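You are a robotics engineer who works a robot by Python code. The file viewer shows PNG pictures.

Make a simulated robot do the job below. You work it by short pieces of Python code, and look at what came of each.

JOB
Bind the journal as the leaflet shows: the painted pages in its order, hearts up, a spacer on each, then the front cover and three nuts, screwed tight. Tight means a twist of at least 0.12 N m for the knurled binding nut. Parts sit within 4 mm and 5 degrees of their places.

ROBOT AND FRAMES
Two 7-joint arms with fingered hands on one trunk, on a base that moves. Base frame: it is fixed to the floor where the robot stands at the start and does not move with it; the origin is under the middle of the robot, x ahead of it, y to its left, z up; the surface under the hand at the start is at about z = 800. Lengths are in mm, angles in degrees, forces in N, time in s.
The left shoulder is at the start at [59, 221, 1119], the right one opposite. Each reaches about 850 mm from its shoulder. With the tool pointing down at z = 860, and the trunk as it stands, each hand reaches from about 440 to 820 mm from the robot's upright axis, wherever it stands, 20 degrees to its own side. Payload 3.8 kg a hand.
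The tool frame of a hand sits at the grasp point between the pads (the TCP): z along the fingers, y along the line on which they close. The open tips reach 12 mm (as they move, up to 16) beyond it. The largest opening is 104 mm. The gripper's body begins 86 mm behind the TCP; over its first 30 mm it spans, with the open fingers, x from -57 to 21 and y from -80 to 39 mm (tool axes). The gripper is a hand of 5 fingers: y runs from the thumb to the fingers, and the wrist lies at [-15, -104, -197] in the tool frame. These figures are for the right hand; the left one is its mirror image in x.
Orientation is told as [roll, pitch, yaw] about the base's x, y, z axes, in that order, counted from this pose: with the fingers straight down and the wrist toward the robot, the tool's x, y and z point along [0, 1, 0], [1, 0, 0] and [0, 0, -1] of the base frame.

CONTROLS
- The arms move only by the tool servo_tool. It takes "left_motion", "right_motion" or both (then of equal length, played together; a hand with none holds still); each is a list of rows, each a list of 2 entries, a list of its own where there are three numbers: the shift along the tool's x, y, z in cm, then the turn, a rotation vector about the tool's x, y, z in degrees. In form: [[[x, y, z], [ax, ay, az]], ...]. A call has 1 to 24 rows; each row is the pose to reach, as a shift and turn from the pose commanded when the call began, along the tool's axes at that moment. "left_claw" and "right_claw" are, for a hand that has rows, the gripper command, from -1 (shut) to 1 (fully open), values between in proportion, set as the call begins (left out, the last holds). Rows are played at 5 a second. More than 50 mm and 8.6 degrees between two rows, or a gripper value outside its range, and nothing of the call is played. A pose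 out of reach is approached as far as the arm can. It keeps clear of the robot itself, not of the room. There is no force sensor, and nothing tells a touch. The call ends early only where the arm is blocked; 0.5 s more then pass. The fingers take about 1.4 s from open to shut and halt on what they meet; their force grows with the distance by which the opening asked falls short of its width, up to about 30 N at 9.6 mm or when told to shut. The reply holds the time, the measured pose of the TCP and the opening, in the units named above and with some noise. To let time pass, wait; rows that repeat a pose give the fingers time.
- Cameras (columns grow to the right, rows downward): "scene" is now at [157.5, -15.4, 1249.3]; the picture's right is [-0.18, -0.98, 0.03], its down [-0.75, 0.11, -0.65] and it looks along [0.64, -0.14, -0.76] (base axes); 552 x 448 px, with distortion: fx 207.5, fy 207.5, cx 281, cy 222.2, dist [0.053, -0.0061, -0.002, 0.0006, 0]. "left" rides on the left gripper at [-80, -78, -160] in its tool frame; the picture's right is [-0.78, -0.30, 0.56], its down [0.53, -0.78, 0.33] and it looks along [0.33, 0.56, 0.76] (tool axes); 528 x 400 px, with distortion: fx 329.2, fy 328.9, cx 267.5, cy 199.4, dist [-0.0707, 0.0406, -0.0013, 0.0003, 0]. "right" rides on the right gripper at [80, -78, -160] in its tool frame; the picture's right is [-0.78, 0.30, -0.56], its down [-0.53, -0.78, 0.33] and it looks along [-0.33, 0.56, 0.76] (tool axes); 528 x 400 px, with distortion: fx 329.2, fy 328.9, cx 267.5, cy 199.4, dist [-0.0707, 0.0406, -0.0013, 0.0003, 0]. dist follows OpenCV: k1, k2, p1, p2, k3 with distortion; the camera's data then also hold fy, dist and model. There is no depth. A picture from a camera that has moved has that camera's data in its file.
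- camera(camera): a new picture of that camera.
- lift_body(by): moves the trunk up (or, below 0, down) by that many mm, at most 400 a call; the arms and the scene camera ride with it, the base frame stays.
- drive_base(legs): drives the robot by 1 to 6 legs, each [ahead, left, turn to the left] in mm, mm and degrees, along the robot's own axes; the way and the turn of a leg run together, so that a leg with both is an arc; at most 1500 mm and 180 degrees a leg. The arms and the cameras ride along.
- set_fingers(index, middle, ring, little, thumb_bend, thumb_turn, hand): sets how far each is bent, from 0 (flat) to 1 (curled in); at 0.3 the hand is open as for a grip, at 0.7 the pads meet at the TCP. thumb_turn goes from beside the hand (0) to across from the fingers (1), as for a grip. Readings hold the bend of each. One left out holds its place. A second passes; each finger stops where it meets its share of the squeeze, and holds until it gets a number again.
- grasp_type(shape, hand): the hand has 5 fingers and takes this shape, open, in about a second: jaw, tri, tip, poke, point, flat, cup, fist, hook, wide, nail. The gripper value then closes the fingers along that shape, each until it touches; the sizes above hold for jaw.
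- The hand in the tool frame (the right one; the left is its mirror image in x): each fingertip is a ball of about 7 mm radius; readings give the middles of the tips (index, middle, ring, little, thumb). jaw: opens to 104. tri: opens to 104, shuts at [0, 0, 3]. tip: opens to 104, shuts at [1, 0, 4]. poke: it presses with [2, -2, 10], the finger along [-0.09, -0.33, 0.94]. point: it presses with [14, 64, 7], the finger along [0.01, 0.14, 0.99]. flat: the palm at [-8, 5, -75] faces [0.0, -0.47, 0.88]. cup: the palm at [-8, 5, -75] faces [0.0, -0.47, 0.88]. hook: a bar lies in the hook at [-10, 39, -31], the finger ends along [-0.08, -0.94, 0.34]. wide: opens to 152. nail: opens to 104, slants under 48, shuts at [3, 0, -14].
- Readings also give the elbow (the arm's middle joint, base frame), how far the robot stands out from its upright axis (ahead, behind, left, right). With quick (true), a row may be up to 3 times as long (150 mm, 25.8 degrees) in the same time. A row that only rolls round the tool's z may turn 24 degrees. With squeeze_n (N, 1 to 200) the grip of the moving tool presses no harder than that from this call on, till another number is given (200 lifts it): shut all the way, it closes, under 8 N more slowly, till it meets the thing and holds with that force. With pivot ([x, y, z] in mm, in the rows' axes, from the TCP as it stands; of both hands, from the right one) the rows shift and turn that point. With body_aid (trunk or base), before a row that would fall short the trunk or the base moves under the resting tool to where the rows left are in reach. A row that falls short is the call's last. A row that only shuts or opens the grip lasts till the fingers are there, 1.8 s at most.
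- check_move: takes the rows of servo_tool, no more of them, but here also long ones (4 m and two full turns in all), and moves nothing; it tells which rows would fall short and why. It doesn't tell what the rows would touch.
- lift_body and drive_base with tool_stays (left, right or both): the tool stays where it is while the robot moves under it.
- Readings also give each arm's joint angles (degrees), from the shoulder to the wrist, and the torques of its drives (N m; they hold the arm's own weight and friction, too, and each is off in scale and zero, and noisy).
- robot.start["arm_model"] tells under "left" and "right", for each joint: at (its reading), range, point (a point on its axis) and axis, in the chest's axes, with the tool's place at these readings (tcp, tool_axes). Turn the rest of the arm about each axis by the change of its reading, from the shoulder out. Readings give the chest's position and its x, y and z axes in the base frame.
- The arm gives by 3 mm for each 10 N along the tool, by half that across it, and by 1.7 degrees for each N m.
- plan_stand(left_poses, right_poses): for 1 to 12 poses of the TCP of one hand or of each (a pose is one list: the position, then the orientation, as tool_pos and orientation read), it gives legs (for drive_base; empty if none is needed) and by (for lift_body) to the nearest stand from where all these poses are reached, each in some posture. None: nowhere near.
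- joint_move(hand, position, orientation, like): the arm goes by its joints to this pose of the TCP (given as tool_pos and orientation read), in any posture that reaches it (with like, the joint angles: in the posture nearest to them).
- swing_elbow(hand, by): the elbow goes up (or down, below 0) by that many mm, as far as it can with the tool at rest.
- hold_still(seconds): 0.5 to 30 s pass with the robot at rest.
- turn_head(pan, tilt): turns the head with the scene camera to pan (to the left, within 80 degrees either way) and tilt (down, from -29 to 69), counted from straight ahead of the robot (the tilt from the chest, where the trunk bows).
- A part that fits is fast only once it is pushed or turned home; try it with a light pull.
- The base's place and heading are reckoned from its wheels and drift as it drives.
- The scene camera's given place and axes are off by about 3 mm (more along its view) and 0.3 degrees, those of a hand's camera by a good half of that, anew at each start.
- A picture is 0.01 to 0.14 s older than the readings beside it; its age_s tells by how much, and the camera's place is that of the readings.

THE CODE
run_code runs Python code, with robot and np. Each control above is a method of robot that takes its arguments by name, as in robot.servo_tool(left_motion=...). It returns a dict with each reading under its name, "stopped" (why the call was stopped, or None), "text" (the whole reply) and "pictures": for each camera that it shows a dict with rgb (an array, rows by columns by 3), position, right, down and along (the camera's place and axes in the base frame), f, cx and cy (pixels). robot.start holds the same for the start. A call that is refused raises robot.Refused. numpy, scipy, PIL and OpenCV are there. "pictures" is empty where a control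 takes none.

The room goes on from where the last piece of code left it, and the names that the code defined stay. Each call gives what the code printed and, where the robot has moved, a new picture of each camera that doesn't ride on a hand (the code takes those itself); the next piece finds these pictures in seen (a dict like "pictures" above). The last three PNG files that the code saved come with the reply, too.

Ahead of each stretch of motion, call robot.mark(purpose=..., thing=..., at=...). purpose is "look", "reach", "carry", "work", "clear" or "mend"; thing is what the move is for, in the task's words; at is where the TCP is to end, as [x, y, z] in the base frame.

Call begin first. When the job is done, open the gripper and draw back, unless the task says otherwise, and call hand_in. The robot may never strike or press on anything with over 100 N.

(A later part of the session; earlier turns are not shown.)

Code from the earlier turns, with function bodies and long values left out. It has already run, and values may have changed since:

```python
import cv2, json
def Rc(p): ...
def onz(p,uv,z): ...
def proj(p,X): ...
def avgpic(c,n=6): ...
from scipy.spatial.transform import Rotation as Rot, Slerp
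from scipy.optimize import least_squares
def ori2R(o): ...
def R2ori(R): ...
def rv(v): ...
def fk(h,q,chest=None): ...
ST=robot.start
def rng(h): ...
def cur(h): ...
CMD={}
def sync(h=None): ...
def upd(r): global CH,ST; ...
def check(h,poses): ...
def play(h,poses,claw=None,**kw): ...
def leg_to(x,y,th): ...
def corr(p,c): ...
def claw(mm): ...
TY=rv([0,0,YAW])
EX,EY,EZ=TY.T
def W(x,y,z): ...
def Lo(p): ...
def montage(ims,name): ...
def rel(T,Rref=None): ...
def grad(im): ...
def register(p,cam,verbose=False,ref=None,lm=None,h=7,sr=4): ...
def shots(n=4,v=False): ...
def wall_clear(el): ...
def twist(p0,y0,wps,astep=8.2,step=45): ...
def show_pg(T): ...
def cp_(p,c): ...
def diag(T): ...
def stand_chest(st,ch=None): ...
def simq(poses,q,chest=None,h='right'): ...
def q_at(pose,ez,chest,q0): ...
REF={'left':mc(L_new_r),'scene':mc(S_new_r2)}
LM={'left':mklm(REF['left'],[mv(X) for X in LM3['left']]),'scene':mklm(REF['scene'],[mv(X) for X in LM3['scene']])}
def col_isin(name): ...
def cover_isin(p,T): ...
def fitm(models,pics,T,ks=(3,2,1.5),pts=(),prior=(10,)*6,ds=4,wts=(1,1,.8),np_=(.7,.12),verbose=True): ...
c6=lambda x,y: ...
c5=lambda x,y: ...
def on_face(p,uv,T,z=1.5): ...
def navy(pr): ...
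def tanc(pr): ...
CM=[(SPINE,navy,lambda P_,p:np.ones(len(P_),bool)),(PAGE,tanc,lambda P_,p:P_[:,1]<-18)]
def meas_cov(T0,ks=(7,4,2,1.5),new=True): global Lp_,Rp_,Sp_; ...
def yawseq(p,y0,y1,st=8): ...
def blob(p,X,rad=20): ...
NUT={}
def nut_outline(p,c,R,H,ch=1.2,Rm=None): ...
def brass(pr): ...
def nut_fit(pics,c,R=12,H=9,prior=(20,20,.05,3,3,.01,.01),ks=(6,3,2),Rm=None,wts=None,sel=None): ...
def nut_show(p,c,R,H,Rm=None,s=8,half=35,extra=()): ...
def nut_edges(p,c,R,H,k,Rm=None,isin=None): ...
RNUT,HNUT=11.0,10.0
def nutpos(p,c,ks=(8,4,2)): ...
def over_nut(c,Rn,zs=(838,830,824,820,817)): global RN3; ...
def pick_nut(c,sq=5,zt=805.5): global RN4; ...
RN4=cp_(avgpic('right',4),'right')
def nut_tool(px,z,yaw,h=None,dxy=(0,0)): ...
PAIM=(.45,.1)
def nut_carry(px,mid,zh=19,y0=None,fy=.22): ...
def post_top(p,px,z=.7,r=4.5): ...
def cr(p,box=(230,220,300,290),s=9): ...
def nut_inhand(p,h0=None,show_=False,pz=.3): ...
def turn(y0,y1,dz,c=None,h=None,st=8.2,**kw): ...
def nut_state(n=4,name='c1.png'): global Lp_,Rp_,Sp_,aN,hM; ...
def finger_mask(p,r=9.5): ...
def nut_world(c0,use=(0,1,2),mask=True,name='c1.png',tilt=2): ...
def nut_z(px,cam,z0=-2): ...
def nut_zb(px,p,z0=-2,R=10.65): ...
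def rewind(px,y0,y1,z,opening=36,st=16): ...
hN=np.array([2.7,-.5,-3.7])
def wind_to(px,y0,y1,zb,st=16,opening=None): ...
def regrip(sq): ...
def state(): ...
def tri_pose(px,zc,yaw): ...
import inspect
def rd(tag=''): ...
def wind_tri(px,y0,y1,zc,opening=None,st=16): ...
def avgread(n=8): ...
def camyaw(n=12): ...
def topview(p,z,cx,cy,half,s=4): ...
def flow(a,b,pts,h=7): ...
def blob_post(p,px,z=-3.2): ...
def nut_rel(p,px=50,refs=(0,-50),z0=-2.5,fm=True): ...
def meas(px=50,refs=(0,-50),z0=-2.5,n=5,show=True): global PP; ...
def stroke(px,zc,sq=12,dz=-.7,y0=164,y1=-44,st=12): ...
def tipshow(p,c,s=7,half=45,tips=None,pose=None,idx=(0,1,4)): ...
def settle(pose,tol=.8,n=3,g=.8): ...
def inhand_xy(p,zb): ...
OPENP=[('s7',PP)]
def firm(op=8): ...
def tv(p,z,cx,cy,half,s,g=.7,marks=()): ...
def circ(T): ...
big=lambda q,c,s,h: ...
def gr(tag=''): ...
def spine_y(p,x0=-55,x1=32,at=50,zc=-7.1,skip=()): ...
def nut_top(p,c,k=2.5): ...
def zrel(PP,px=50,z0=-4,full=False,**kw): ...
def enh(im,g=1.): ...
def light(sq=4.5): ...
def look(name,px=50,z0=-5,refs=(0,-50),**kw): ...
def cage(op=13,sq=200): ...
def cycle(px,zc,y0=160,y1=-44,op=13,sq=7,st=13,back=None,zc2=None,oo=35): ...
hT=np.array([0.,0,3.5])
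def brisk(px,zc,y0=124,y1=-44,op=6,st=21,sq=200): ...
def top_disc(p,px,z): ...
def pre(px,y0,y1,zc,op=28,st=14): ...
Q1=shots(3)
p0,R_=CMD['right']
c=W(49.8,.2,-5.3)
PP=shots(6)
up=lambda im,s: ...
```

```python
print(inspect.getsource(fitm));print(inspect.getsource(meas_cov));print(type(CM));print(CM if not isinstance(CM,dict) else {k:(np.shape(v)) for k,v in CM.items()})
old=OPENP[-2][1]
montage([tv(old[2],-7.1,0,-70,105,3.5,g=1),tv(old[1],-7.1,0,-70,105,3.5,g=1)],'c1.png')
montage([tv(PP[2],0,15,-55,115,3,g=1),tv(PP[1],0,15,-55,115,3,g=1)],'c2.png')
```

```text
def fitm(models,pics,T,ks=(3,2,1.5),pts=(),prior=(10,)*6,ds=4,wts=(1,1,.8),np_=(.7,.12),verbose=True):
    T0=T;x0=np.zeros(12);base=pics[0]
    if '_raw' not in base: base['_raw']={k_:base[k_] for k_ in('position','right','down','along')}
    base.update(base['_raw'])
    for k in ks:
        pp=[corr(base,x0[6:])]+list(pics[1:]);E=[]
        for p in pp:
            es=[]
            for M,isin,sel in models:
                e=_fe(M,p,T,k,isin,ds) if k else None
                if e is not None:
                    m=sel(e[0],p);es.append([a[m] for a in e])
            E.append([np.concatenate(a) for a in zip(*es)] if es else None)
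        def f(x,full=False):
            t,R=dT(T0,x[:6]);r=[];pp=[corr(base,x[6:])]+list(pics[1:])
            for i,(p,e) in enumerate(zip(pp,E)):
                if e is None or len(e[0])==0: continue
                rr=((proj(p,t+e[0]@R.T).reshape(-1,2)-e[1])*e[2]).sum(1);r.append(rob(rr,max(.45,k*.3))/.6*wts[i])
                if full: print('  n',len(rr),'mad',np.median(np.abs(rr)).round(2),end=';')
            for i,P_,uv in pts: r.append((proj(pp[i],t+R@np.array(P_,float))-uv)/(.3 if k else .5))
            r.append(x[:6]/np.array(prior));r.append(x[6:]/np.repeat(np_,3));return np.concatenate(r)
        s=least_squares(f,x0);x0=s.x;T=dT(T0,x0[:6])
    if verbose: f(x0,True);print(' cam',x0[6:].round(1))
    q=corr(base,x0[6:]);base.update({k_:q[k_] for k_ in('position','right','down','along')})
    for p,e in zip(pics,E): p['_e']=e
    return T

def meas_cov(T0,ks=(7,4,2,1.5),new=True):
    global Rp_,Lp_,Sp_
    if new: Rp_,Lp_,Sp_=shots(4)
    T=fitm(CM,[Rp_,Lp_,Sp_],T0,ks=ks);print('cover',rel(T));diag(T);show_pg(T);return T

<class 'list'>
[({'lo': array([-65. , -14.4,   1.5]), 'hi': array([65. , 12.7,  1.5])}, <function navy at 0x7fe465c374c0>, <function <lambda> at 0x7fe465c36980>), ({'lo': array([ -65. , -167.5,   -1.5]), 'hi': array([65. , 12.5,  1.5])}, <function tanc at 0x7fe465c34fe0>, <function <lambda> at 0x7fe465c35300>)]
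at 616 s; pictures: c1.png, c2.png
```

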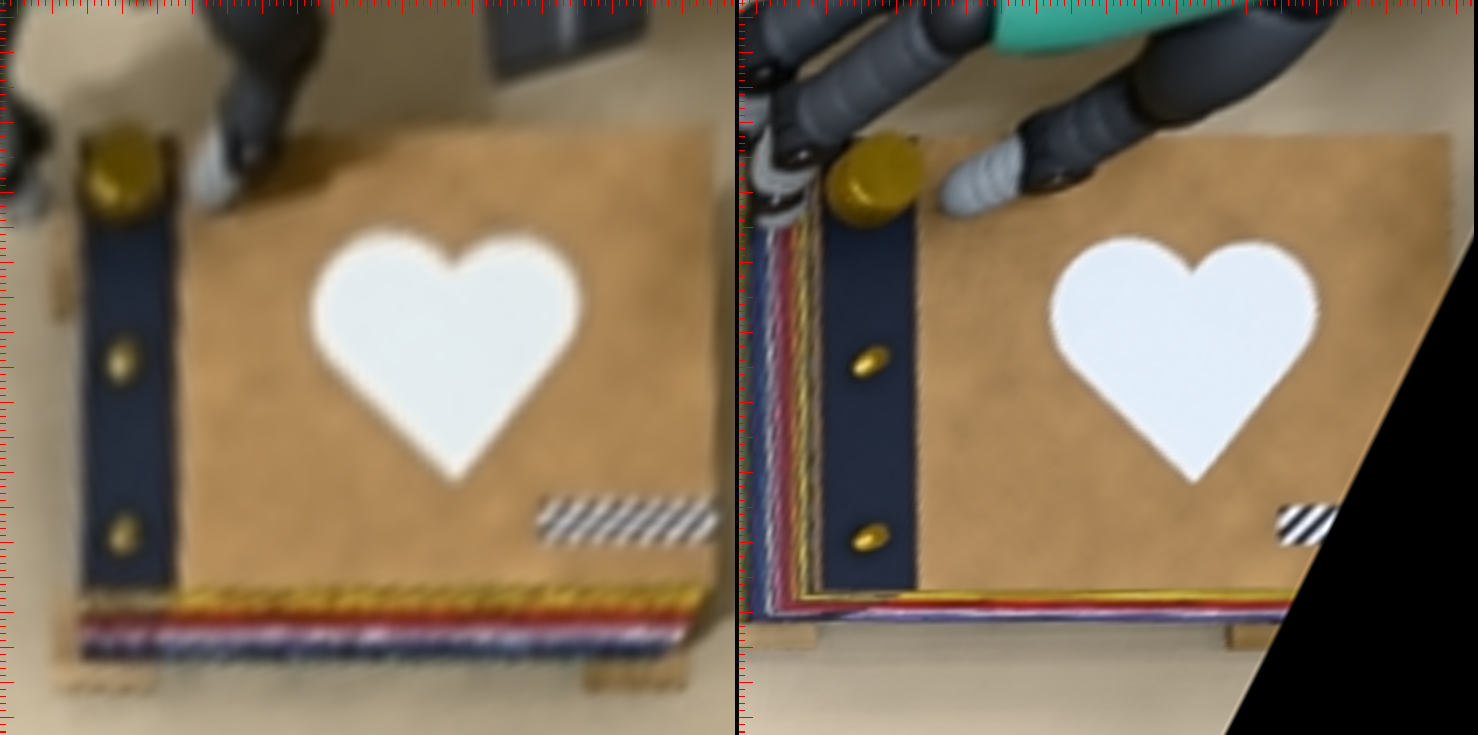

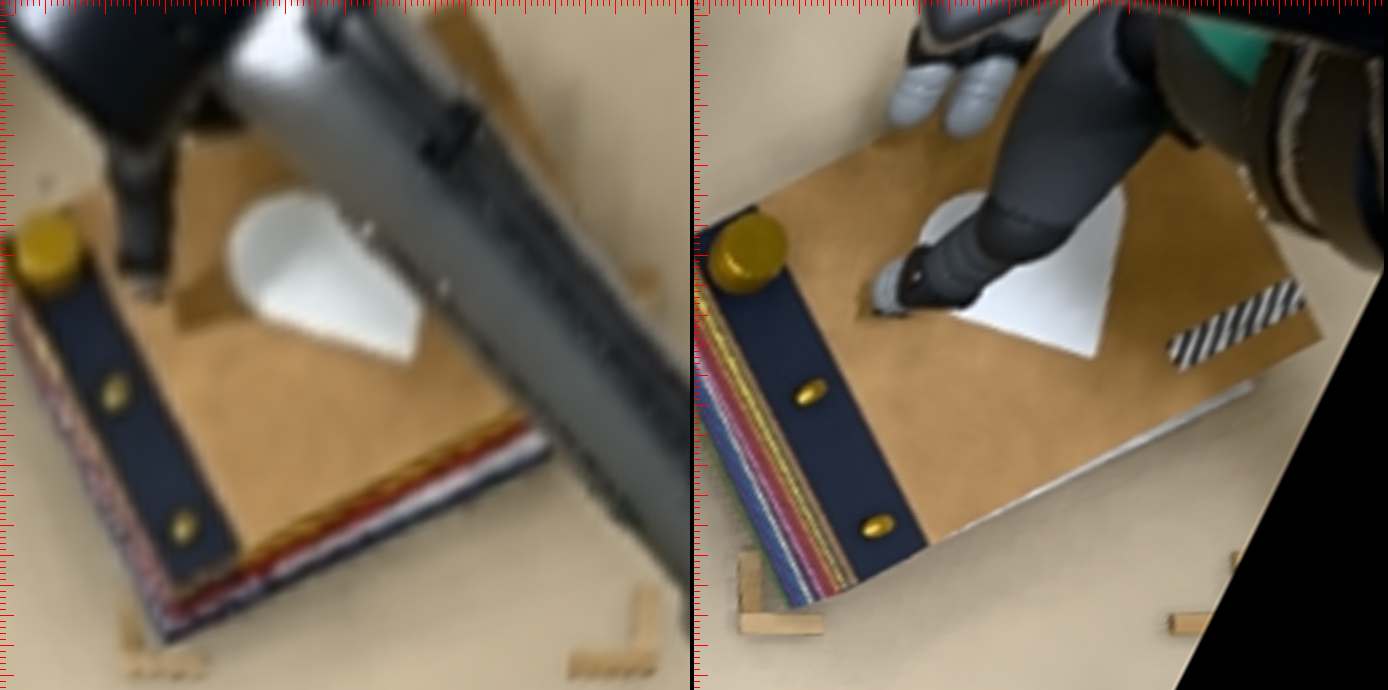

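```python
Rp_,Lp_,Sp_=PP
T0=(W(-2.5,22,-1),TY@rv([0,0,26]) if False else rv([0,0,26])@TY)
T=fitm(CM,[Rp_,Lp_,Sp_],T0,ks=(9,6,4,2,1.5));print(rel(T));diag(T);show_pg(T);TJ=T
```

```text
  n 98 mad 0.19;  n 127 mad 0.09;  n 95 mad 0.16; cam [ 0.1 -0.1 -0.5  0.   0.1 -0.1]
(array([ 0.17, 21.34, -5.14]), array([ 1.09, -0.62, 27.67]))
vs HG [ 68.51  54.58 -24.53]
tips in page frame [[62.0, -47.6, 35.0], [51.5, -62.2, 35.4], [11.5, -13.8, 36.7]] [0.55, 0.55, 0.95, 0.96, 0.47, 0.99]
holes [[-44.1, -1.8, -7.0], [0.2, 21.4, -6.2], [44.5, 44.6, -5.5]]
at 616 s; pictures: c1.png
```

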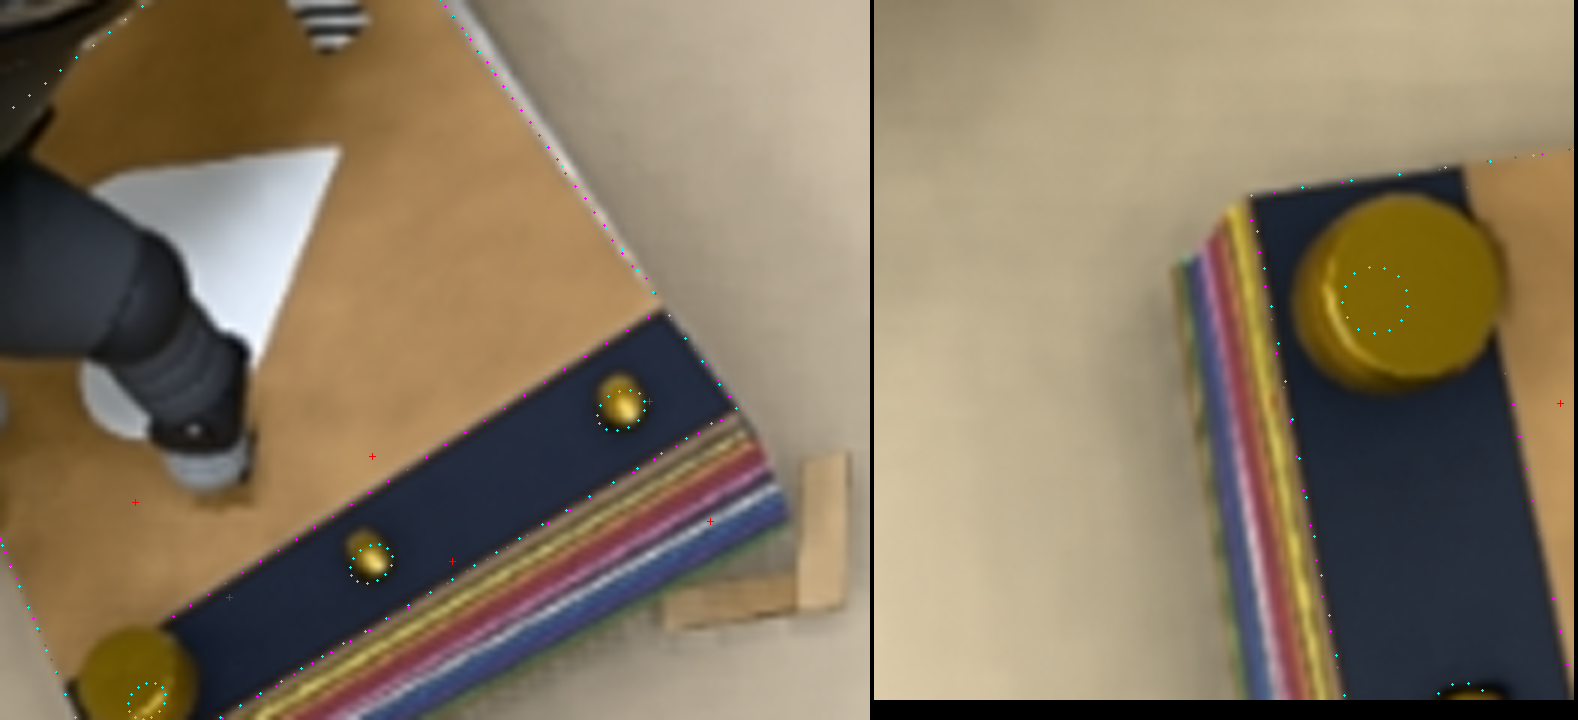

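```python
S=PP[2];c2=nutpos(S,np.r_[NUT['n2'][:2],811.6],ks=(3,2,1.5));c1=nutpos(S,np.r_[NUT['n1'][:2],811.6],ks=(3,2,1.5));print(c2,c1)
p0,R0=CMD['right']
for yw in (-60,-45,-30,-15,0,15):
    ps=twist(p0,-16.2,[(np.r_[(p0[:2]+c2[:2])/2,905],(yw-16)/2),(np.r_[c2[:2],850],yw),(np.r_[c2[:2],806],yw)])
    Q,E,t=simq(ps,ST['right_joint angles']);print(yw,t,E[-1].round(0))
montage([tv(S,-53.9,60,-250,330,1.6,g=1)],'c1.png')
```

```text
nut n [52] res 0.155 R,H 10.92 9.81 tilt [0. 0.]
nut n [32] res 0.185 R,H 10.96 9.89 tilt [0. 0.]
[ 671.78 -481.69  811.6 ] [ 336.63 -470.64  811.6 ]
-60 wall 88 table 84 err 0.0 min|j6| 76 margin [72, 43, 125, 21, 153, 9, 110] maxdq 8 [ 278. -382.  998.]
-45 wall 68 table 84 err 0.0 min|j6| 69 margin [69, 44, 125, 20, 154, 10, 113] maxdq 7 [ 259. -401. 1000.]
-30 wall 49 table 85 err 0.0 min|j6| 61 margin [65, 45, 125, 19, 144, 11, 114] maxdq 7 [ 245. -418. 1007.]
-15 wall 32 table 86 err 0.0 min|j6| 55 margin [61, 45, 125, 19, 131, 11, 115] maxdq 8 [ 240. -434. 1018.]
0 wall 18 table 86 err 0.0 min|j6| 51 margin [59, 46, 124, 18, 114, 12, 116] maxdq 9 [ 243. -445. 1031.]
15 wall 9 table 87 err 0.0 min|j6| 53 margin [57, 46, 123, 18, 99, 13, 117] maxdq 11 [ 256. -450. 1043.]
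at 616 s; pictures: c1.png
```

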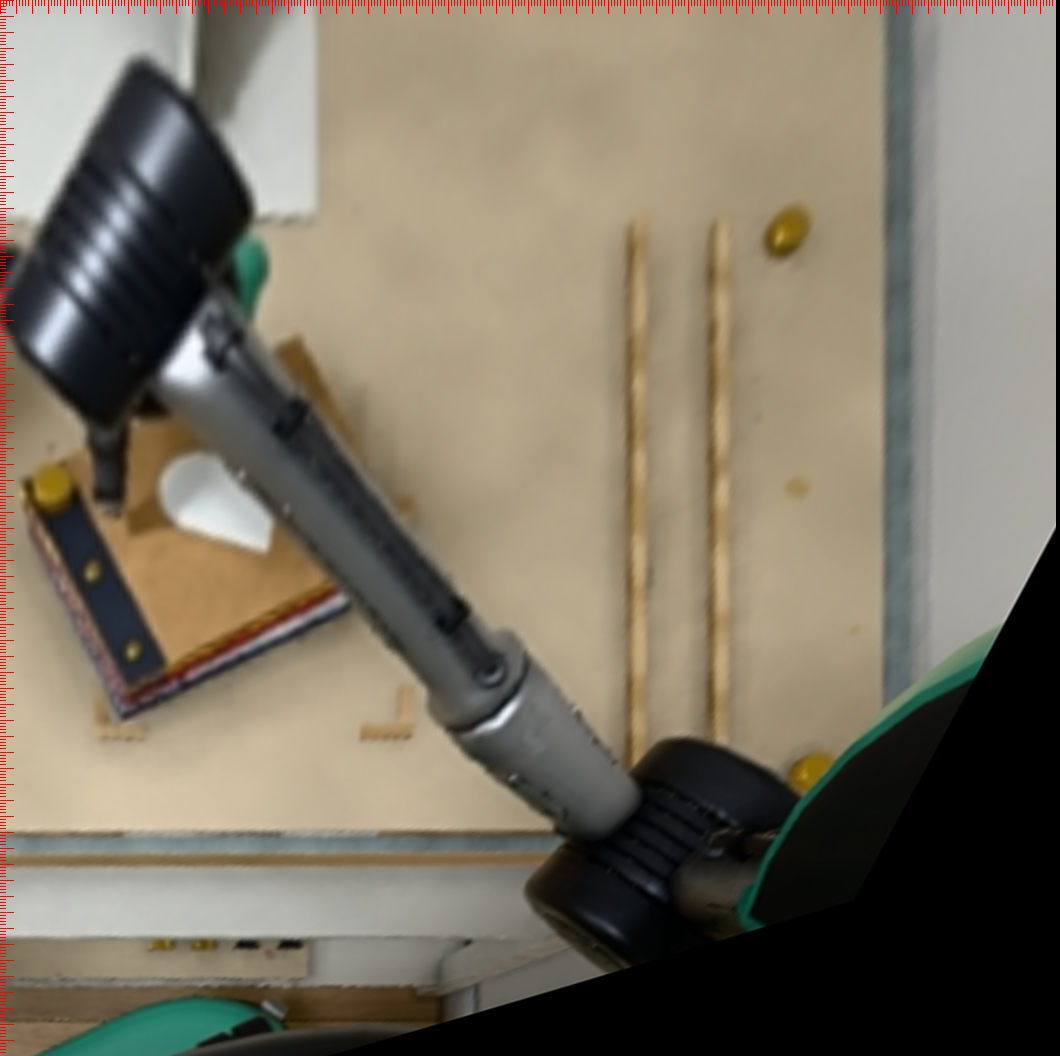

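```python
c2=np.array([668.,-480,811.6])
robot.mark(purpose="reach",thing="the second knurled binding nut",at=[668,-480,806])
upd(robot.grasp_type(shape='nail',hand='right'))
p0,R0=CMD['right'];YN=-28
ps=twist(p0,-16.2,[(np.r_[(p0[:2]*.4+c2[:2]*.6),900],-26),(np.r_[c2[:2]+[-3,6],848],YN)],step=44)
Q,E,t=simq(ps,ST['right_joint angles']);print(t,check('right',ps))
play('right',ps,claw=claw(33),squeeze_n=200);state();print(ST['right_elbow'])
RN3=cp_(avgpic('right',5),'right');c2=nutpos(RN3,c2,ks=(12,6,3,2));print(c2)
montage([nut_show(RN3,c2,RNUT,HNUT,s=6,half=50),up(RN3['rgb'],1.5)],'c1.png')
```

```text
wall 45 table 85 err 0.0 min|j6| 67 margin [65, 44, 125, 20, 142, 11, 114] maxdq 8 every row is in reach
t 620.0 tool [ 236.1 -402.1  -18.4] cmd-meas [-3.4  1.4  0.9] ori [0.1, 0.0, -27.9] open 33.6 tips [1.8, 23.9, -14.7] [1.8, -25.8, -16.1] tau [5.45, 13.01, 6.08, 5.77, -0.36, 0.56, 0.2] wall 47
[242.1, -427.8, 1011.0]
nut n [43] res 0.14 R,H 11.01 10.08 tilt [-0. -0.]
[ 662.95 -476.64  811.6 ]
at 620 s; pictures: scene, c1.png
```

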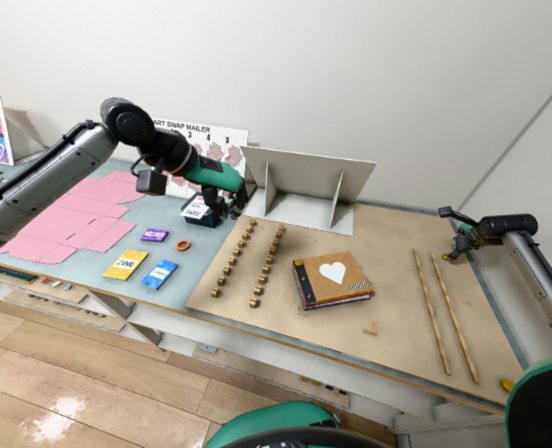

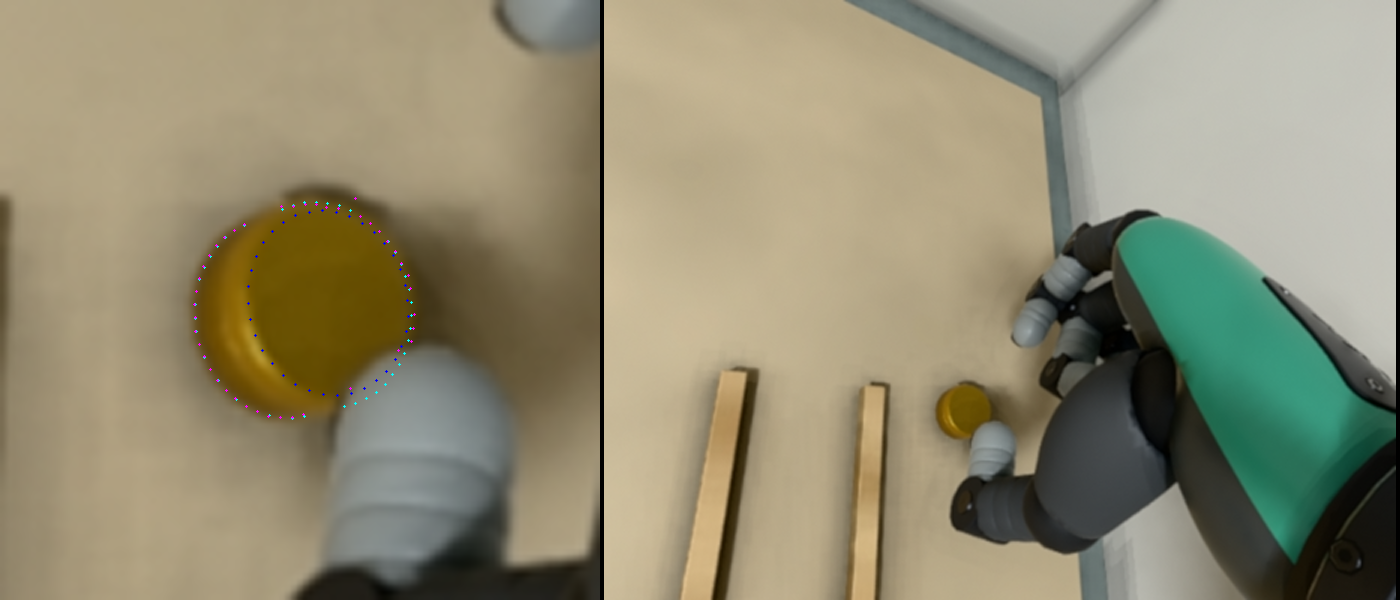

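```python
c2=over_nut(c2,ori2R([0,0,YN]));state()
```

```text
right t 622.1 pos [662.6, -479.0, 817.0] ori [0.1, -0.1, -27.9] open 33.6 q [1.4, 40.2, 21.1, 83.0, 20.2, -62.9, 31.0] elbow [237.3, -421.7, 1007.4]
nut n [46] res 0.23 R,H 11.06 10.25 tilt [-0.  0.]
in tool [1.88 1.79 5.4 ] [1.8, 23.9, -14.7] [1.8, -25.8, -16.1]
t 622.1 tool [ 230.7 -405.8  -48.5] cmd-meas [-0.2  0.3  0. ] ori [0.1, -0.1, -27.9] open 33.6 tips [1.8, 23.9, -14.7] [1.8, -25.8, -16.1] tau [5.8, 13.71, 5.96, 5.38, -0.16, 0.56, 0.1] wall 53
at 622 s; pictures: scene, c1.png
```

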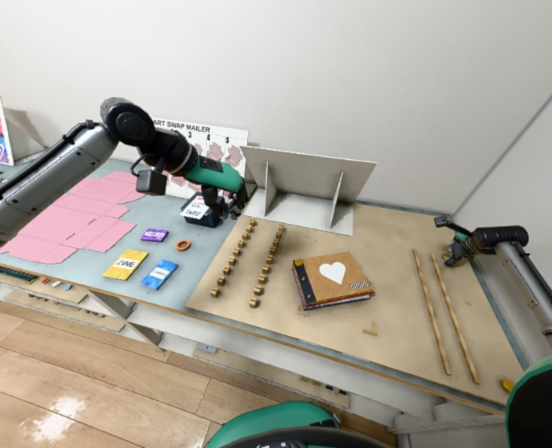

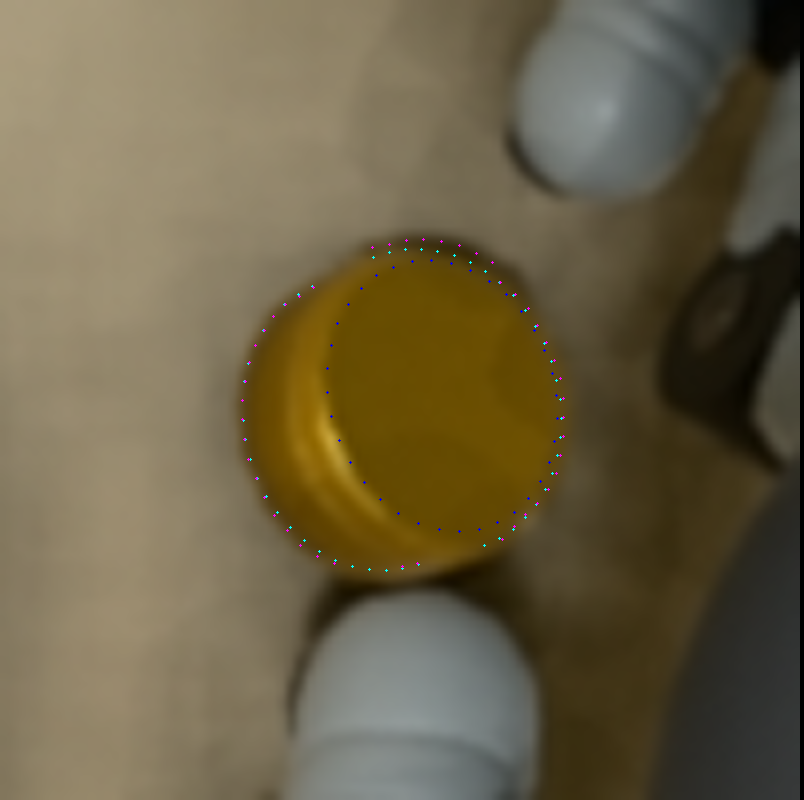

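```python
POSTXY=(-44.1,-1.8)
ok=pick_nut(c2);print(ok);state()
hM,aN=nut_inhand(RN4)
```

```text
[ 665.3 -479.4  806.2] [ 664.91 -479.86  805.5 ]
open 23.7 [3.0, 17.1, -15.0] [1.8, -19.6, -14.9] [ 665.5 -478.4  806.6]
right t 624.5 pos [663.8, -479.0, 830.9] ori [0.1, -0.2, -27.9] open 14.9 q [1.7, 40.9, 21.7, 84.1, 20.8, -64.6, 30.7] elbow [238.3, -422.0, 1008.8]
[2.8, 15.1, -13.1] [2.7, -17.6, -13.6]
True
t 624.5 tool [ 231.9 -405.7  -34.6] cmd-meas [ 0.6 -0.4 -0.7] ori [0.1, -0.2, -27.9] open 14.9 tips [2.8, 15.1, -13.1] [2.7, -17.6, -13.6] tau [6.11, 14.03, 6.44, 5.38, -0.22, 0.51, 0.11] wall 52
nut n [31] res 0.15 R,H 10.73 10.05 tilt [-2.8  0.5]
nut bottom in tool [ 2.45  0.22 -3.7 ] axis [ 2.7 -0.9]
at 625 s; pictures: scene, c2.png
```

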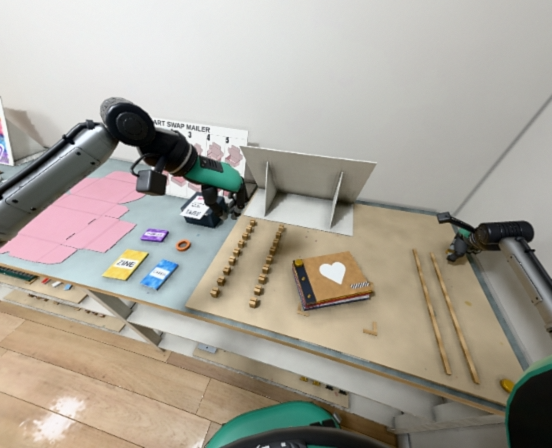

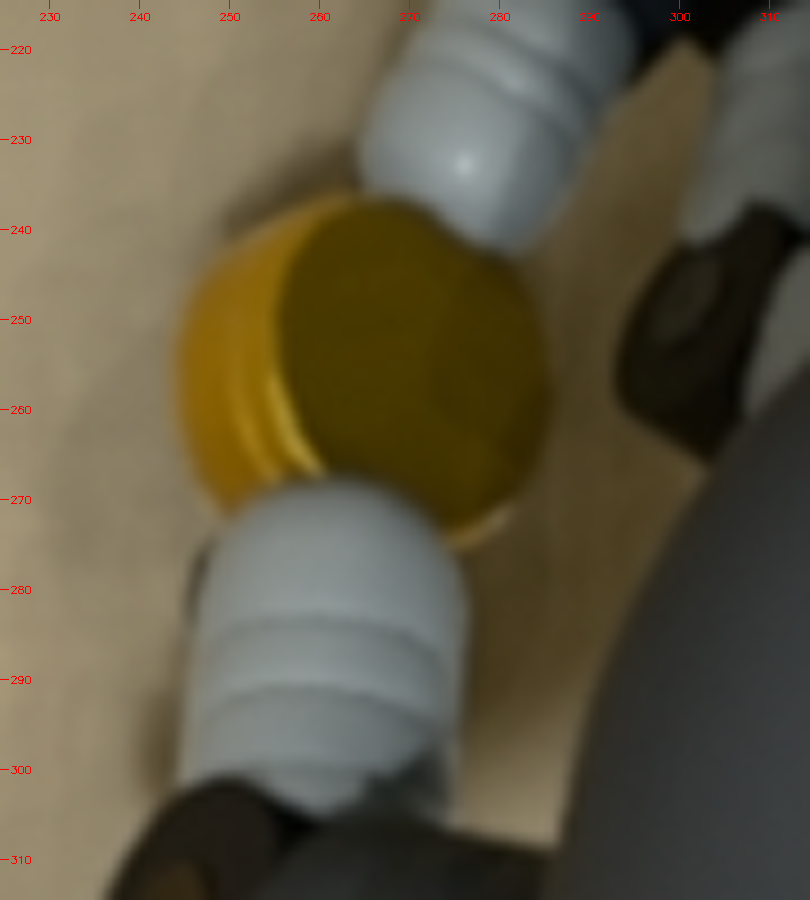

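```python
JT=TJ
def JW(x,y,z): return JT[0]+JT[1]@np.array([x,y,z+8.6])   # journal frame, z as in the old local frame
print(Lo(JW(-50,0,2)),Lo(JW(0,0,2)),PAIM)
p0,R0=CMD['right'];hN2=np.array([3.,-.6,-5.])
def carry_to(tgt,Y,mid,fy):
    R_=ori2R([0,0,Y]);end=tgt-R_@hN2;y0=R2ori(R0)[2];m1=np.r_[mid,end[2]+10];m2=end*.85+m1*.15;m2[2]=end[2]+10
    return twist(p0,y0,[(m1,y0+(Y-y0)*fy),(m2,y0+(Y-y0)*.8),(end,Y)],astep=8.3,step=42)
for Y in (90,120):
  for mid,fy in (((600,-300),.15),((580,-260),.22),((620,-250),.2)):
    ps=carry_to(JW(-50,0,20),Y,mid,fy);Q,E,t=simq(ps,ST['right_joint angles']);print(Y,mid,len(ps),t,E[-1].round(0))
  q=Q[-1]
  c=JW(-50,0,0)
  for a,b in ((Y,-44),(-44,160),(160,-44),(-44,160)):
    ps=[(c-ori2R([0,0,y])@hN2,ori2R([0,0,y])) for y in np.linspace(a,b,18)];Q,E,t=simq(ps,q);q=Q[-1];print('   ',a,b,t,E[-1].round(0))
```

```text
[-44.18  -2.09   4.71] [ 0.1  21.12  5.45] (0.45, 0.1)
90 (600, -300) 17 wall 21 table 135 err 0.0 min|j6| 68 margin [51, 60, 125, 11, 99, 35, 138] maxdq 7 [ 256. -423. 1014.]
90 (580, -260) 17 wall 25 table 136 err 0.0 min|j6| 67 margin [53, 60, 125, 11, 99, 36, 141] maxdq 7 [ 257. -423. 1015.]
90 (620, -250) 18 wall 34 table 121 err 0.0 min|j6| 67 margin [59, 60, 126, 13, 99, 35, 139] maxdq 6 [ 255. -422. 1012.]
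    90 -44 wall 48 table 133 err 0.0 min|j6| 68 margin [56, 16, 116, 6, 101, 5, 102] maxdq 8 [ 117. -206.  933.]
    -44 160 wall 34 table 131 err 0.0 min|j6| 63 margin [58, 16, 103, 6, 77, 5, 80] maxdq 14 [ 348. -348. 1030.]
    160 -44 wall 31 table 124 err 0.0 min|j6| 62 margin [60, 20, 103, 6, 77, 2, 80] maxdq 14 [ 132. -219.  930.]
    -44 160 wall 14 table 100 err 0.0 min|j6| 52 margin [63, 20, 94, 6, 72, 2, 80] maxdq 17 [ 363. -359. 1054.]
120 (600, -300) 20 wall 12 table 133 err 0.0 min|j6| 67 margin [51, 61, 121, 18, 84, 29, 113] maxdq 7 [ 297. -394. 1016.]
120 (580, -260) 20 wall 14 table 133 err 0.0 min|j6| 67 margin [53, 61, 121, 17, 84, 29, 113] maxdq 7 [ 297. -394. 1016.]
120 (620, -250) 21 wall 27 table 126 err 0.0 min|j6| 67 margin [60, 62, 122, 20, 85, 28, 112] maxdq 6 [ 295. -392. 1014.]
    120 -44 wall 48 table 127 err 0.0 min|j6| 68 margin [56, 17, 116, 6, 86, 5, 102] maxdq 10 [ 118. -206.  933.]
    -44 160 wall 33 table 130 err 0.0 min|j6| 63 margin [58, 17, 103, 6, 77, 5, 80] maxdq 14 [ 348. -348. 1031.]
    160 -44 wall 29 table 122 err 0.0 min|j6| 61 margin [60, 20, 103, 6, 77, 2, 80] maxdq 14 [ 133. -219.  930.]
    -44 160 wall 13 table 99 err 0.0 min|j6| 51 margin [63, 20, 94, 6, 71, 2, 80] maxdq 17 [ 365. -359. 1056.]
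at 625 s; pictures: none, as the robot has not moved
```

```python
c1=np.array([336.,-470,811.6])
def ring(c,a,b,n=16): return [(c-ori2R([0,0,y])@hN2,ori2R([0,0,y])) for y in np.linspace(a,b,n)]
qref=np.array([19.4,46.4,-25.2,110.4,66.4,-67.8,-28.6])
for st in [(46.4,-44.6,20.1),(-10,-45,20),(-40,-45,20),(-30,-15,20),(-40,-15,10),(-60,0,0),(-70,-20,10),(-90,-10,0)]:
    ch=stand_chest(st);print(st)
    for nm,c in (('near',JW(-50,0,0)),('mid',JW(0,0,0)),('far0',W(50,0,0))):
        q,e=q_at(ring(c,80,80,1)[0],995,ch,qref);out=[]
        for a,b in ((80,-44),(-44,160),(160,-44)):
            Q,E,t=simq(ring(c,a,b),q,ch);q=Q[-1];out.append((round(min(wall_clear(e) for e in E)),t.split('margin ')[1].split(' maxdq')[0],t.split('err ')[1][:4]))
        print('  ',nm,out[1],out[2])
    o=[]
    for yw in (-90,-70,-50,-30):
        best=None
        for ez in (940,970,1000,1040):
            q,e=q_at((np.r_[c1[:2],806],ori2R([0,0,yw])),ez,ch,np.array([0,30,20,110,0,-80,50.]));el=fk('right',q,ch)[2][3];lo,hi=rng('right').T
            if e<1: 
                v=(round(wall_clear(el)),round(el[2]),round(np.minimum(q-lo,hi-q).min()))
                if best is None or (v[2]>5 and v[0]>best[0]): best=v
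        o.append((yw,best))
    print('   n1',o)
```

```text
(46.4, -44.6, 20.1)
   near (47, '[55, 14, 106, 6, 79, 6, 80]', '0.0 ') (44, '[56, 18, 106, 6, 79, 4, 80]', '0.0 ')
   mid (65, '[70, 17, 100, 14, 77, 4, 75]', '0.0 ') (61, '[71, 21, 100, 14, 77, 1, 75]', '0.0 ')
   far0 (78, '[70, 22, 104, 20, 80, 6, 66]', '0.0 ') (81, '[70, 25, 104, 20, 80, 4, 66]', '0.0 ')
   n1 [(-90, (280, 952, 0)), (-70, (248, 970, 2)), (-50, (253, 976, 0)), (-30, (254, 972, 0))]
(-10, -45, 20)
   near (57, '[66, 19, 104, 14, 79, 5, 73]', '0.0 ') (56, '[67, 23, 104, 14, 79, 2, 73]', '0.0 ')
   mid (89, '[77, 21, 101, 24, 80, 4, 66]', '0.0 ') (89, '[77, 26, 101, 24, 80, 2, 66]', '0.0 ')
   far0 (114, '[78, 23, 104, 31, 85, 5, 56]', '0.0 ') (123, '[77, 22, 104, 31, 85, 5, 56]', '0.0 ')
   n1 [(-90, (196, 940, 17)), (-70, (265, 943, 4)), (-50, (282, 946, 0)), (-30, (285, 942, 1))]
(-40, -45, 20)
   near (68, '[71, 21, 103, 19, 79, 5, 68]', '0.0 ') (70, '[71, 25, 103, 19, 79, 2, 68]', '0.0 ')
   mid (110, '[80, 21, 102, 29, 83, 6, 60]', '0.0 ') (112, '[80, 24, 102, 29, 83, 5, 60]', '0.0 ')
   far0 (141, '[81, 21, 105, 37, 91, 4, 47]', '0.0 ') (146, '[81, 20, 105, 37, 91, 4, 47]', '0.0 ')
   n1 [(-90, (157, 940, 18)), (-70, (195, 940, 17)), (-50, (231, 940, 9)), (-30, (225, 940, 10))]
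(-30, -15, 20)
   near (84, '[63, 21, 107, 15, 79, 6, 68]', '0.0 ') (92, '[63, 23, 107, 15, 79, 6, 68]', '0.0 ')
   mid (117, '[74, 23, 104, 25, 82, 5, 62]', '0.0 ') (126, '[73, 24, 104, 25, 82, 5, 62]', '0.0 ')
   far0 (145, '[77, 24, 105, 32, 87, 3, 50]', '0.0 ') (165, '[76, 19, 105, 32, 87, 3, 50]', '0.0 ')
   n1 [(-90, (190, 940, 22)), (-70, (221, 940, 17)), (-50, (243, 940, 12)), (-30, (236, 940, 13))]
(-40, -15, 10)
   near (97, '[78, 22, 96, 24, 81, 6, 61]', '0.0 ') (103, '[77, 23, 96, 24, 81, 6, 61]', '0.0 ')
   mid (148, '[84, 18, 97, 35, 87, 5, 51]', '0.0 ') (152, '[84, 18, 97, 35, 87, 5, 51]', '0.0 ')
   far0 (199, '[85, 11, 111, 14, 101, 6, 33]', '5.8 ') (214, '[84, 8, 114, 14, 106, 6, 33]', '5.8 ')
   n1 [(-90, (150, 940, 17)), (-70, (164, 940, 25)), (-50, (180, 940, 23)), (-30, (183, 940, 24))]
(-60, 0, 0)
   near (148, '[84, 16, 92, 35, 87, 4, 48]', '0.0 ') (155, '[84, 15, 92, 35, 87, 4, 48]', '0.0 ')
   mid (258, '[84, 4, 120, 8, 113, 8, 31]', '13.9') (300, '[90, 0, 57, 0, 104, 8, 31]', '102.')
   far0 (277, '[91, 3, 132, 6, 121, 12, 31]', '36.0') (280, '[90, 0, 57, 0, 119, 11, 28]', '82.3')
   n1 [(-90, (160, 940, 19)), (-70, (150, 940, 30)), (-50, (151, 940, 33)), (-30, (152, 940, 34))]
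(-70, -20, 10)
   near (116, '[81, 21, 96, 31, 84, 5, 55]', '0.0 ') (125, '[81, 20, 96, 31, 84, 5, 55]', '0.0 ')
   mid (182, '[86, 13, 103, 9, 96, 8, 35]', '0.1 ') (312, '[90, 0, 57, 0, 93, 8, 34]', '109.')
   far0 (270, '[89, 4, 136, 7, 116, 9, 30]', '23.0') (276, '[90, 4, 125, 0, 131, 9, 28]', '95.4')
   n1 [(-90, (141, 940, 17)), (-70, (143, 940, 29)), (-50, (153, 940, 27)), (-30, (157, 940, 28))]
(-90, -10, 0)
   near (188, '[85, 9, 103, 7, 99, 8, 31]', '3.0 ') (295, '[90, 0, 57, 0, 96, 8, 31]', '107.')
   mid (279, '[90, 3, 126, 5, 123, 12, 33]', '30.6') (289, '[90, 0, 56, 0, 111, 11, 30]', '85.8')
   far0 (270, '[97, 3, 133, 9, 124, 12, 37]', '51.4') (273, '[91, 0, 59, 0, 121, 11, 33]', '64.6')
   n1 [(-90, (187, 940, 22)), (-70, (146, 940, 29)), (-50, (138, 940, 37)), (-30, (137, 940, 37))]
at 625 s; pictures: none, as the robot has not moved
```

```python
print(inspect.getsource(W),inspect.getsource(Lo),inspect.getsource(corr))
L_pre=register(avgpic('left',6),'left',True);S_pre=register(avgpic('scene',6),'scene',True)
TJ0=fitm(CM,[L_pre,S_pre],TJ,ks=(3,2,1.5),np_=(.01,.01));print(rel(TJ0),rel(TJ))
robot.mark(purpose="carry",thing="the second knurled binding nut",at=list(JW(-50,0,20)))
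p0,R0=CMD['right']
ps=twist(p0,-28,[(p0+[0,8,30],-27),(np.array([655,-380,893.]),-18)],step=40)
Q,E,t=simq(ps,ST['right_joint angles']);print(t,check('right',ps))
play('right',ps);state()
r=upd(robot.drive_base(legs=[leg_to(-30,-15,20.1)],tool_stays='left'));print(r['text']);sync('right');sync('left')
```

```text
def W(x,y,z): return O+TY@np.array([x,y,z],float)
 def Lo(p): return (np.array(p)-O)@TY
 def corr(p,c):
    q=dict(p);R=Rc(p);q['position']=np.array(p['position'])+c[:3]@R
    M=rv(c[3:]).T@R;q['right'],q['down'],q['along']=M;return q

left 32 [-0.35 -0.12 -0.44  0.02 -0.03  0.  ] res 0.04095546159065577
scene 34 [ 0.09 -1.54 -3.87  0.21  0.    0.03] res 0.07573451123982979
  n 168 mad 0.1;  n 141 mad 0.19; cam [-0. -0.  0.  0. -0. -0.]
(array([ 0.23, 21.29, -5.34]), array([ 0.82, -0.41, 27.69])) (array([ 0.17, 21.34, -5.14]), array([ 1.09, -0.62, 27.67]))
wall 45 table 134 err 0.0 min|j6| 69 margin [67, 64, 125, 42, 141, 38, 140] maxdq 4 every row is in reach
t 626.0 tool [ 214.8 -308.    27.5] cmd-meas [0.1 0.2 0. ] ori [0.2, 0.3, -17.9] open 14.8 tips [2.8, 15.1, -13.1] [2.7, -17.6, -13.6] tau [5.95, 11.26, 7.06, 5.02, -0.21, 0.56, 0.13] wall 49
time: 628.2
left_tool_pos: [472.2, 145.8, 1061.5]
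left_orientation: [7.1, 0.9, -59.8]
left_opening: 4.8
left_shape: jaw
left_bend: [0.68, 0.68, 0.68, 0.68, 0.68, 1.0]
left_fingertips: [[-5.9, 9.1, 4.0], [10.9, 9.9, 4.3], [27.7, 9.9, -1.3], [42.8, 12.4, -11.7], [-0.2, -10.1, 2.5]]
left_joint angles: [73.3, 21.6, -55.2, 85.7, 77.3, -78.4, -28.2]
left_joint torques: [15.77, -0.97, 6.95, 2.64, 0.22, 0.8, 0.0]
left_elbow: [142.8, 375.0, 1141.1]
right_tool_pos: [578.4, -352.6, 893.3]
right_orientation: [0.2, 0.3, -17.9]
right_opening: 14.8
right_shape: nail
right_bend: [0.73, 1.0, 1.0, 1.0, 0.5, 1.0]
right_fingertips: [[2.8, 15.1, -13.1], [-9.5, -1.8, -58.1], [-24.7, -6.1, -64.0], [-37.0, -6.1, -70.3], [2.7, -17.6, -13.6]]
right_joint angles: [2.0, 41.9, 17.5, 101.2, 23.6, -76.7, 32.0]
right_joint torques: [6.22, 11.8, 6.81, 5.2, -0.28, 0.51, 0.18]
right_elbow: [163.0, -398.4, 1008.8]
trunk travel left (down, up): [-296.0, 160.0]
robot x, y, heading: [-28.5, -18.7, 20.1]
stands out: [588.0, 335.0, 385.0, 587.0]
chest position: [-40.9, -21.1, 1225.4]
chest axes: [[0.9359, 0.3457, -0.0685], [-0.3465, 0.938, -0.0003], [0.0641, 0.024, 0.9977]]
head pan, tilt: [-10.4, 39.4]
at 628 s; pictures: scene
```

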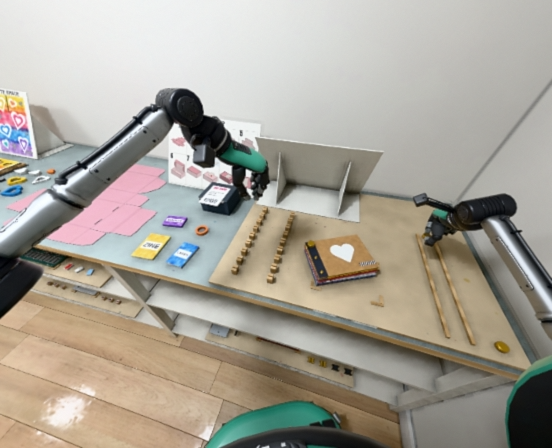

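```python
Lraw=cp_(avgpic('left',6),'left');Lreg=register(Lraw,'left',True,sr=12)
print('left reported - registered',(np.array(Lraw['position'])-Lreg['position']).round(1),np.degrees(Rot.from_matrix(Rc(Lraw).T@Rc(Lreg)).as_rotvec()).round(2))
def reg_far(p,ref,lm,h=7,sr=6):
    """register a camera that has moved: warp the reference patch by the plane"""
    Bi=grad(p['rgb']);Xs=[];U=[]
    for (u,v),z in lm:
        X=onz(ref,(u,v),z);uv=proj(p,X).ravel();u1,v1=np.round(uv).astype(int)
        if min(u1,v1)<h+sr+3 or v1+h+sr+3>=Bi.shape[0] or u1+h+sr+3>=Bi.shape[1]: continue
        g=np.array([(a,b) for b in range(v1-h-3,v1+h+4) for a in range(u1-h-3,u1+h+4)],float);Pw=np.array([onz(p,a,z) for a in g]);m=proj(ref,Pw).reshape(2*h+7,2*h+7,2).astype(np.float32)
        tp=grad(cv2.remap(ref['rgb'],m[...,0],m[...,1],cv2.INTER_CUBIC))[3:-3,3:-3].copy()
        mm=cv2.matchTemplate(Bi[v1-h-sr:v1+h+sr+1,u1-h-sr:u1+h+sr+1],tp,cv2.TM_CCOEFF_NORMED);j,i=np.unravel_index(mm.argmax(),mm.shape)
        if mm.max()<.8 or i in(0,2*sr) or j in(0,2*sr): continue
        Wm=np.array([[1,0,u1-h+i-sr],[0,1,v1-h+j-sr]],np.float32)
        try: cc,Wm=cv2.findTransformECC(tp,Bi,Wm,cv2.MOTION_TRANSLATION,(3,20,1e-4),None,1)
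        except Exception: continue
        Xs.append(onz(p,(u1,v1),z));U.append(Wm[:,2]+h)
    Xs=np.array(Xs);U=np.array(U)
    s=least_squares(lambda x:np.r_[((proj(corr(p,x),Xs)-U)/.3).ravel(),x[:3]/4,x[3:]/.4],np.zeros(6),loss='cauchy')
    print('n',len(U),s.x.round(2),'res',np.median(np.abs(s.fun[:-6]))*.3);q=corr(p,s.x);return q,[(tuple(proj(q,X).ravel()),X[2]) for X in Xs]
Sraw=cp_(avgpic('scene',6),'scene');Sreg,lmS=reg_far(Sraw,S_pre,LM['scene'])
print('scene reported - registered',(np.array(Sraw['position'])-Sreg['position']).round(1))
T=fitm(CM,[Lreg,Sreg],TJ0,ks=(3,2,1.5),np_=(.01,.01));print(rel(T))
for nm,a,b in (('left',Lraw,Lreg),('scene',Sraw,Sreg)): print(nm,'offset at the journal',(onz(a,proj(b,JW(0,0,-7)).ravel(),JW(0,0,-7)[2])-JW(0,0,-7)).round(1))
```

```text
left 31 [ 0.48 -0.28 -1.7  -0.02  0.04 -0.18] res 0.07402453376057849
left reported - registered [ 0.4 -1.3  0.8] [ 0.19 -0.22 -0.01]
n 42 [-3.26  1.26  1.07 -0.02  0.27 -0.25] res 0.15252641654555535
scene reported - registered [ 0.7 -3.2  1.7]
  n 167 mad 0.08;  n 131 mad 0.15; cam [-0. -0.  0.  0. -0. -0.]
(array([ 0.13, 21.41, -4.93]), array([ 0.75, -0.18, 27.66]))
left offset at the journal [ 1.8 -0.5  0. ]
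scene offset at the journal [1.1 0.1 0. ]
at 628 s; pictures: none, as the robot has not moved
```

```python
REF['scene']=Sreg;LM['scene']=lmS;JT=TJ0
p0,R0=CMD['right']
Y=100;R_=ori2R([0,0,Y]);end=JW(-50,0,15)-R_@hN2
ps=twist(p0,-17.9,[(np.r_[570,-220,end[2]+14],12),(np.r_[end[:2]*.85+np.array([570,-220])*.15,end[2]+12],80),(end,Y)],astep=8.3,step=42)
Q,E,t=simq(ps,ST['right_joint angles']);print(len(ps),t,E[-1],check('right',ps))
assert min(wall_clear(e) for e in E)>45
play('right',ps);state();print(ST['right_elbow'])
Rp_,Lp_,Sp_=shots(5);P,R_=cur('right');cn=P+R_@hN2
montage([nut_show(Rp_,cn,RNUT,HNUT,s=5,half=60,extra=[JW(-50,0,2)]),nut_show(Lp_,cn,RNUT,HNUT,s=9,half=33,extra=[JW(-50,0,2)]),nut_show(Sp_,cn,RNUT,HNUT,s=15,half=20,extra=[JW(-50,0,2)])],'c1.png')
```

```text
15 wall 66 table 154 err 0.0 min|j6| 68 margin [68, 65, 129, 31, 87, 34, 119] maxdq 6 [ 216.25 -369.34 1018.57] every row is in reach
t 631.7 tool [-39.6   0.1  12.5] cmd-meas [-1.7 -1.1  0.3] ori [-0.1, 0.0, 100.2] open 14.4 tips [2.8, 15.1, -13.1] [3.0, -16.8, -14.1] tau [7.64, 6.09, 6.91, 4.65, 0.88, 0.28, 0.13] wall 105
[214.8, -368.0, 1015.0]
at 632 s; pictures: scene, c1.png
```

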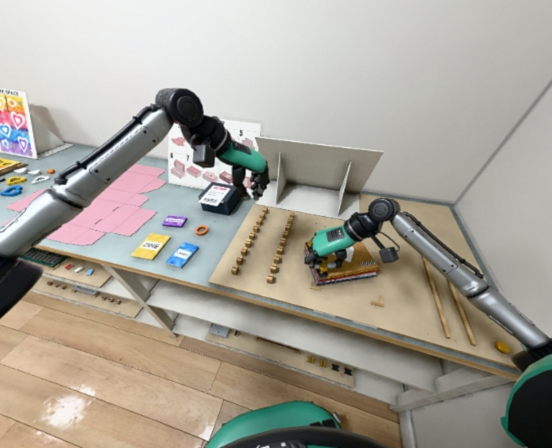

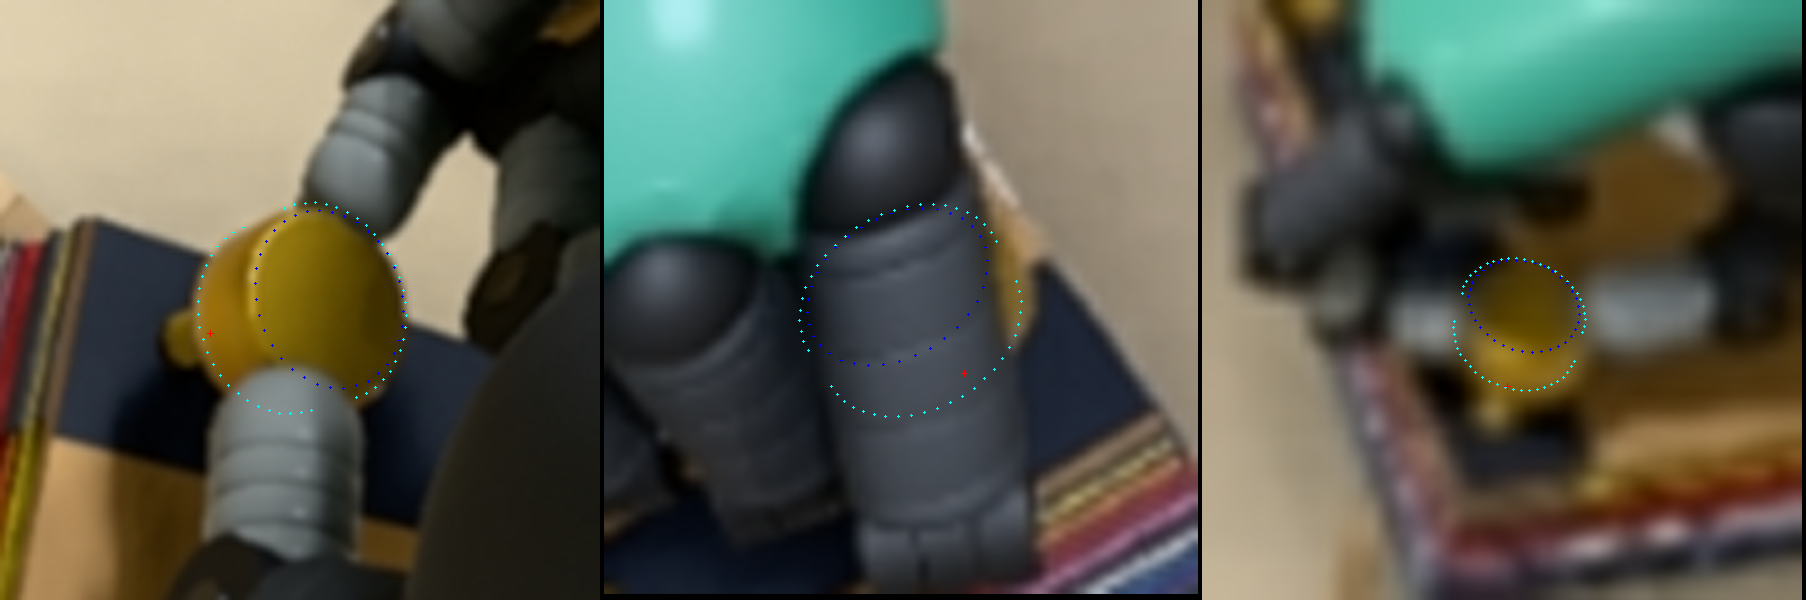

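```python
def jfit(PP,T0,ks=(4,2.5,1.5)):
    T=fitm(CM,list(PP),T0,ks=ks,np_=(2.,.25));print(rel(T));return T
raw0=dict(Rp_);JT=jfit((Rp_,Lp_,Sp_),JT)
print('hand true - read',(np.array(Rp_['position'])-Rp_['_raw']['position']).round(2))
Rp_['_mask']=finger_mask(Rp_,8);Sp_['_mask']=None
c,R,H,Rm=nut_fit([Rp_,Sp_],cn,RNUT,HNUT,prior=(5,5,5,.2,.2,10,10),ks=(5,3,2),wts=[1,.7])
print('nut in journal frame',((c-JT[0])@JT[1]-[0,0,8.6]).round(2),'axis in tool',np.degrees((R_.T@Rm[:,2])[:2]).round(1))
gm=lambda im:(255*(im/255.)**.7).astype(np.uint8)
montage([gm(nut_show(Rp_,c,R,H,Rm=Rm,s=10,half=38,extra=[JW(-50,0,2),JW(-50,0,-7.1)])),gm(nut_show(Sp_,c,R,H,Rm=Rm,s=24,half=16,extra=[JW(-50,0,2),JW(-50,0,-7.1)]))],'c1.png')
```

```text
n 43 mad 0.1;  n 97 mad 0.07;  n 69 mad 0.38; cam [-0.2 -0.4  0.9  0.1 -0.  -0. ]
(array([-0.22, 21.55, -4.64]), array([ 0.88, -0.45, 27.61]))
hand true - read [-0.23  0.75 -0.69]
nut n [27, 38] res 0.36 R,H 10.85 9.97 tilt [-2.1 -1.5]
nut in journal frame [-47.43  -0.03  13.26] axis in tool [1.  2.3]
at 632 s; pictures: c1.png
```

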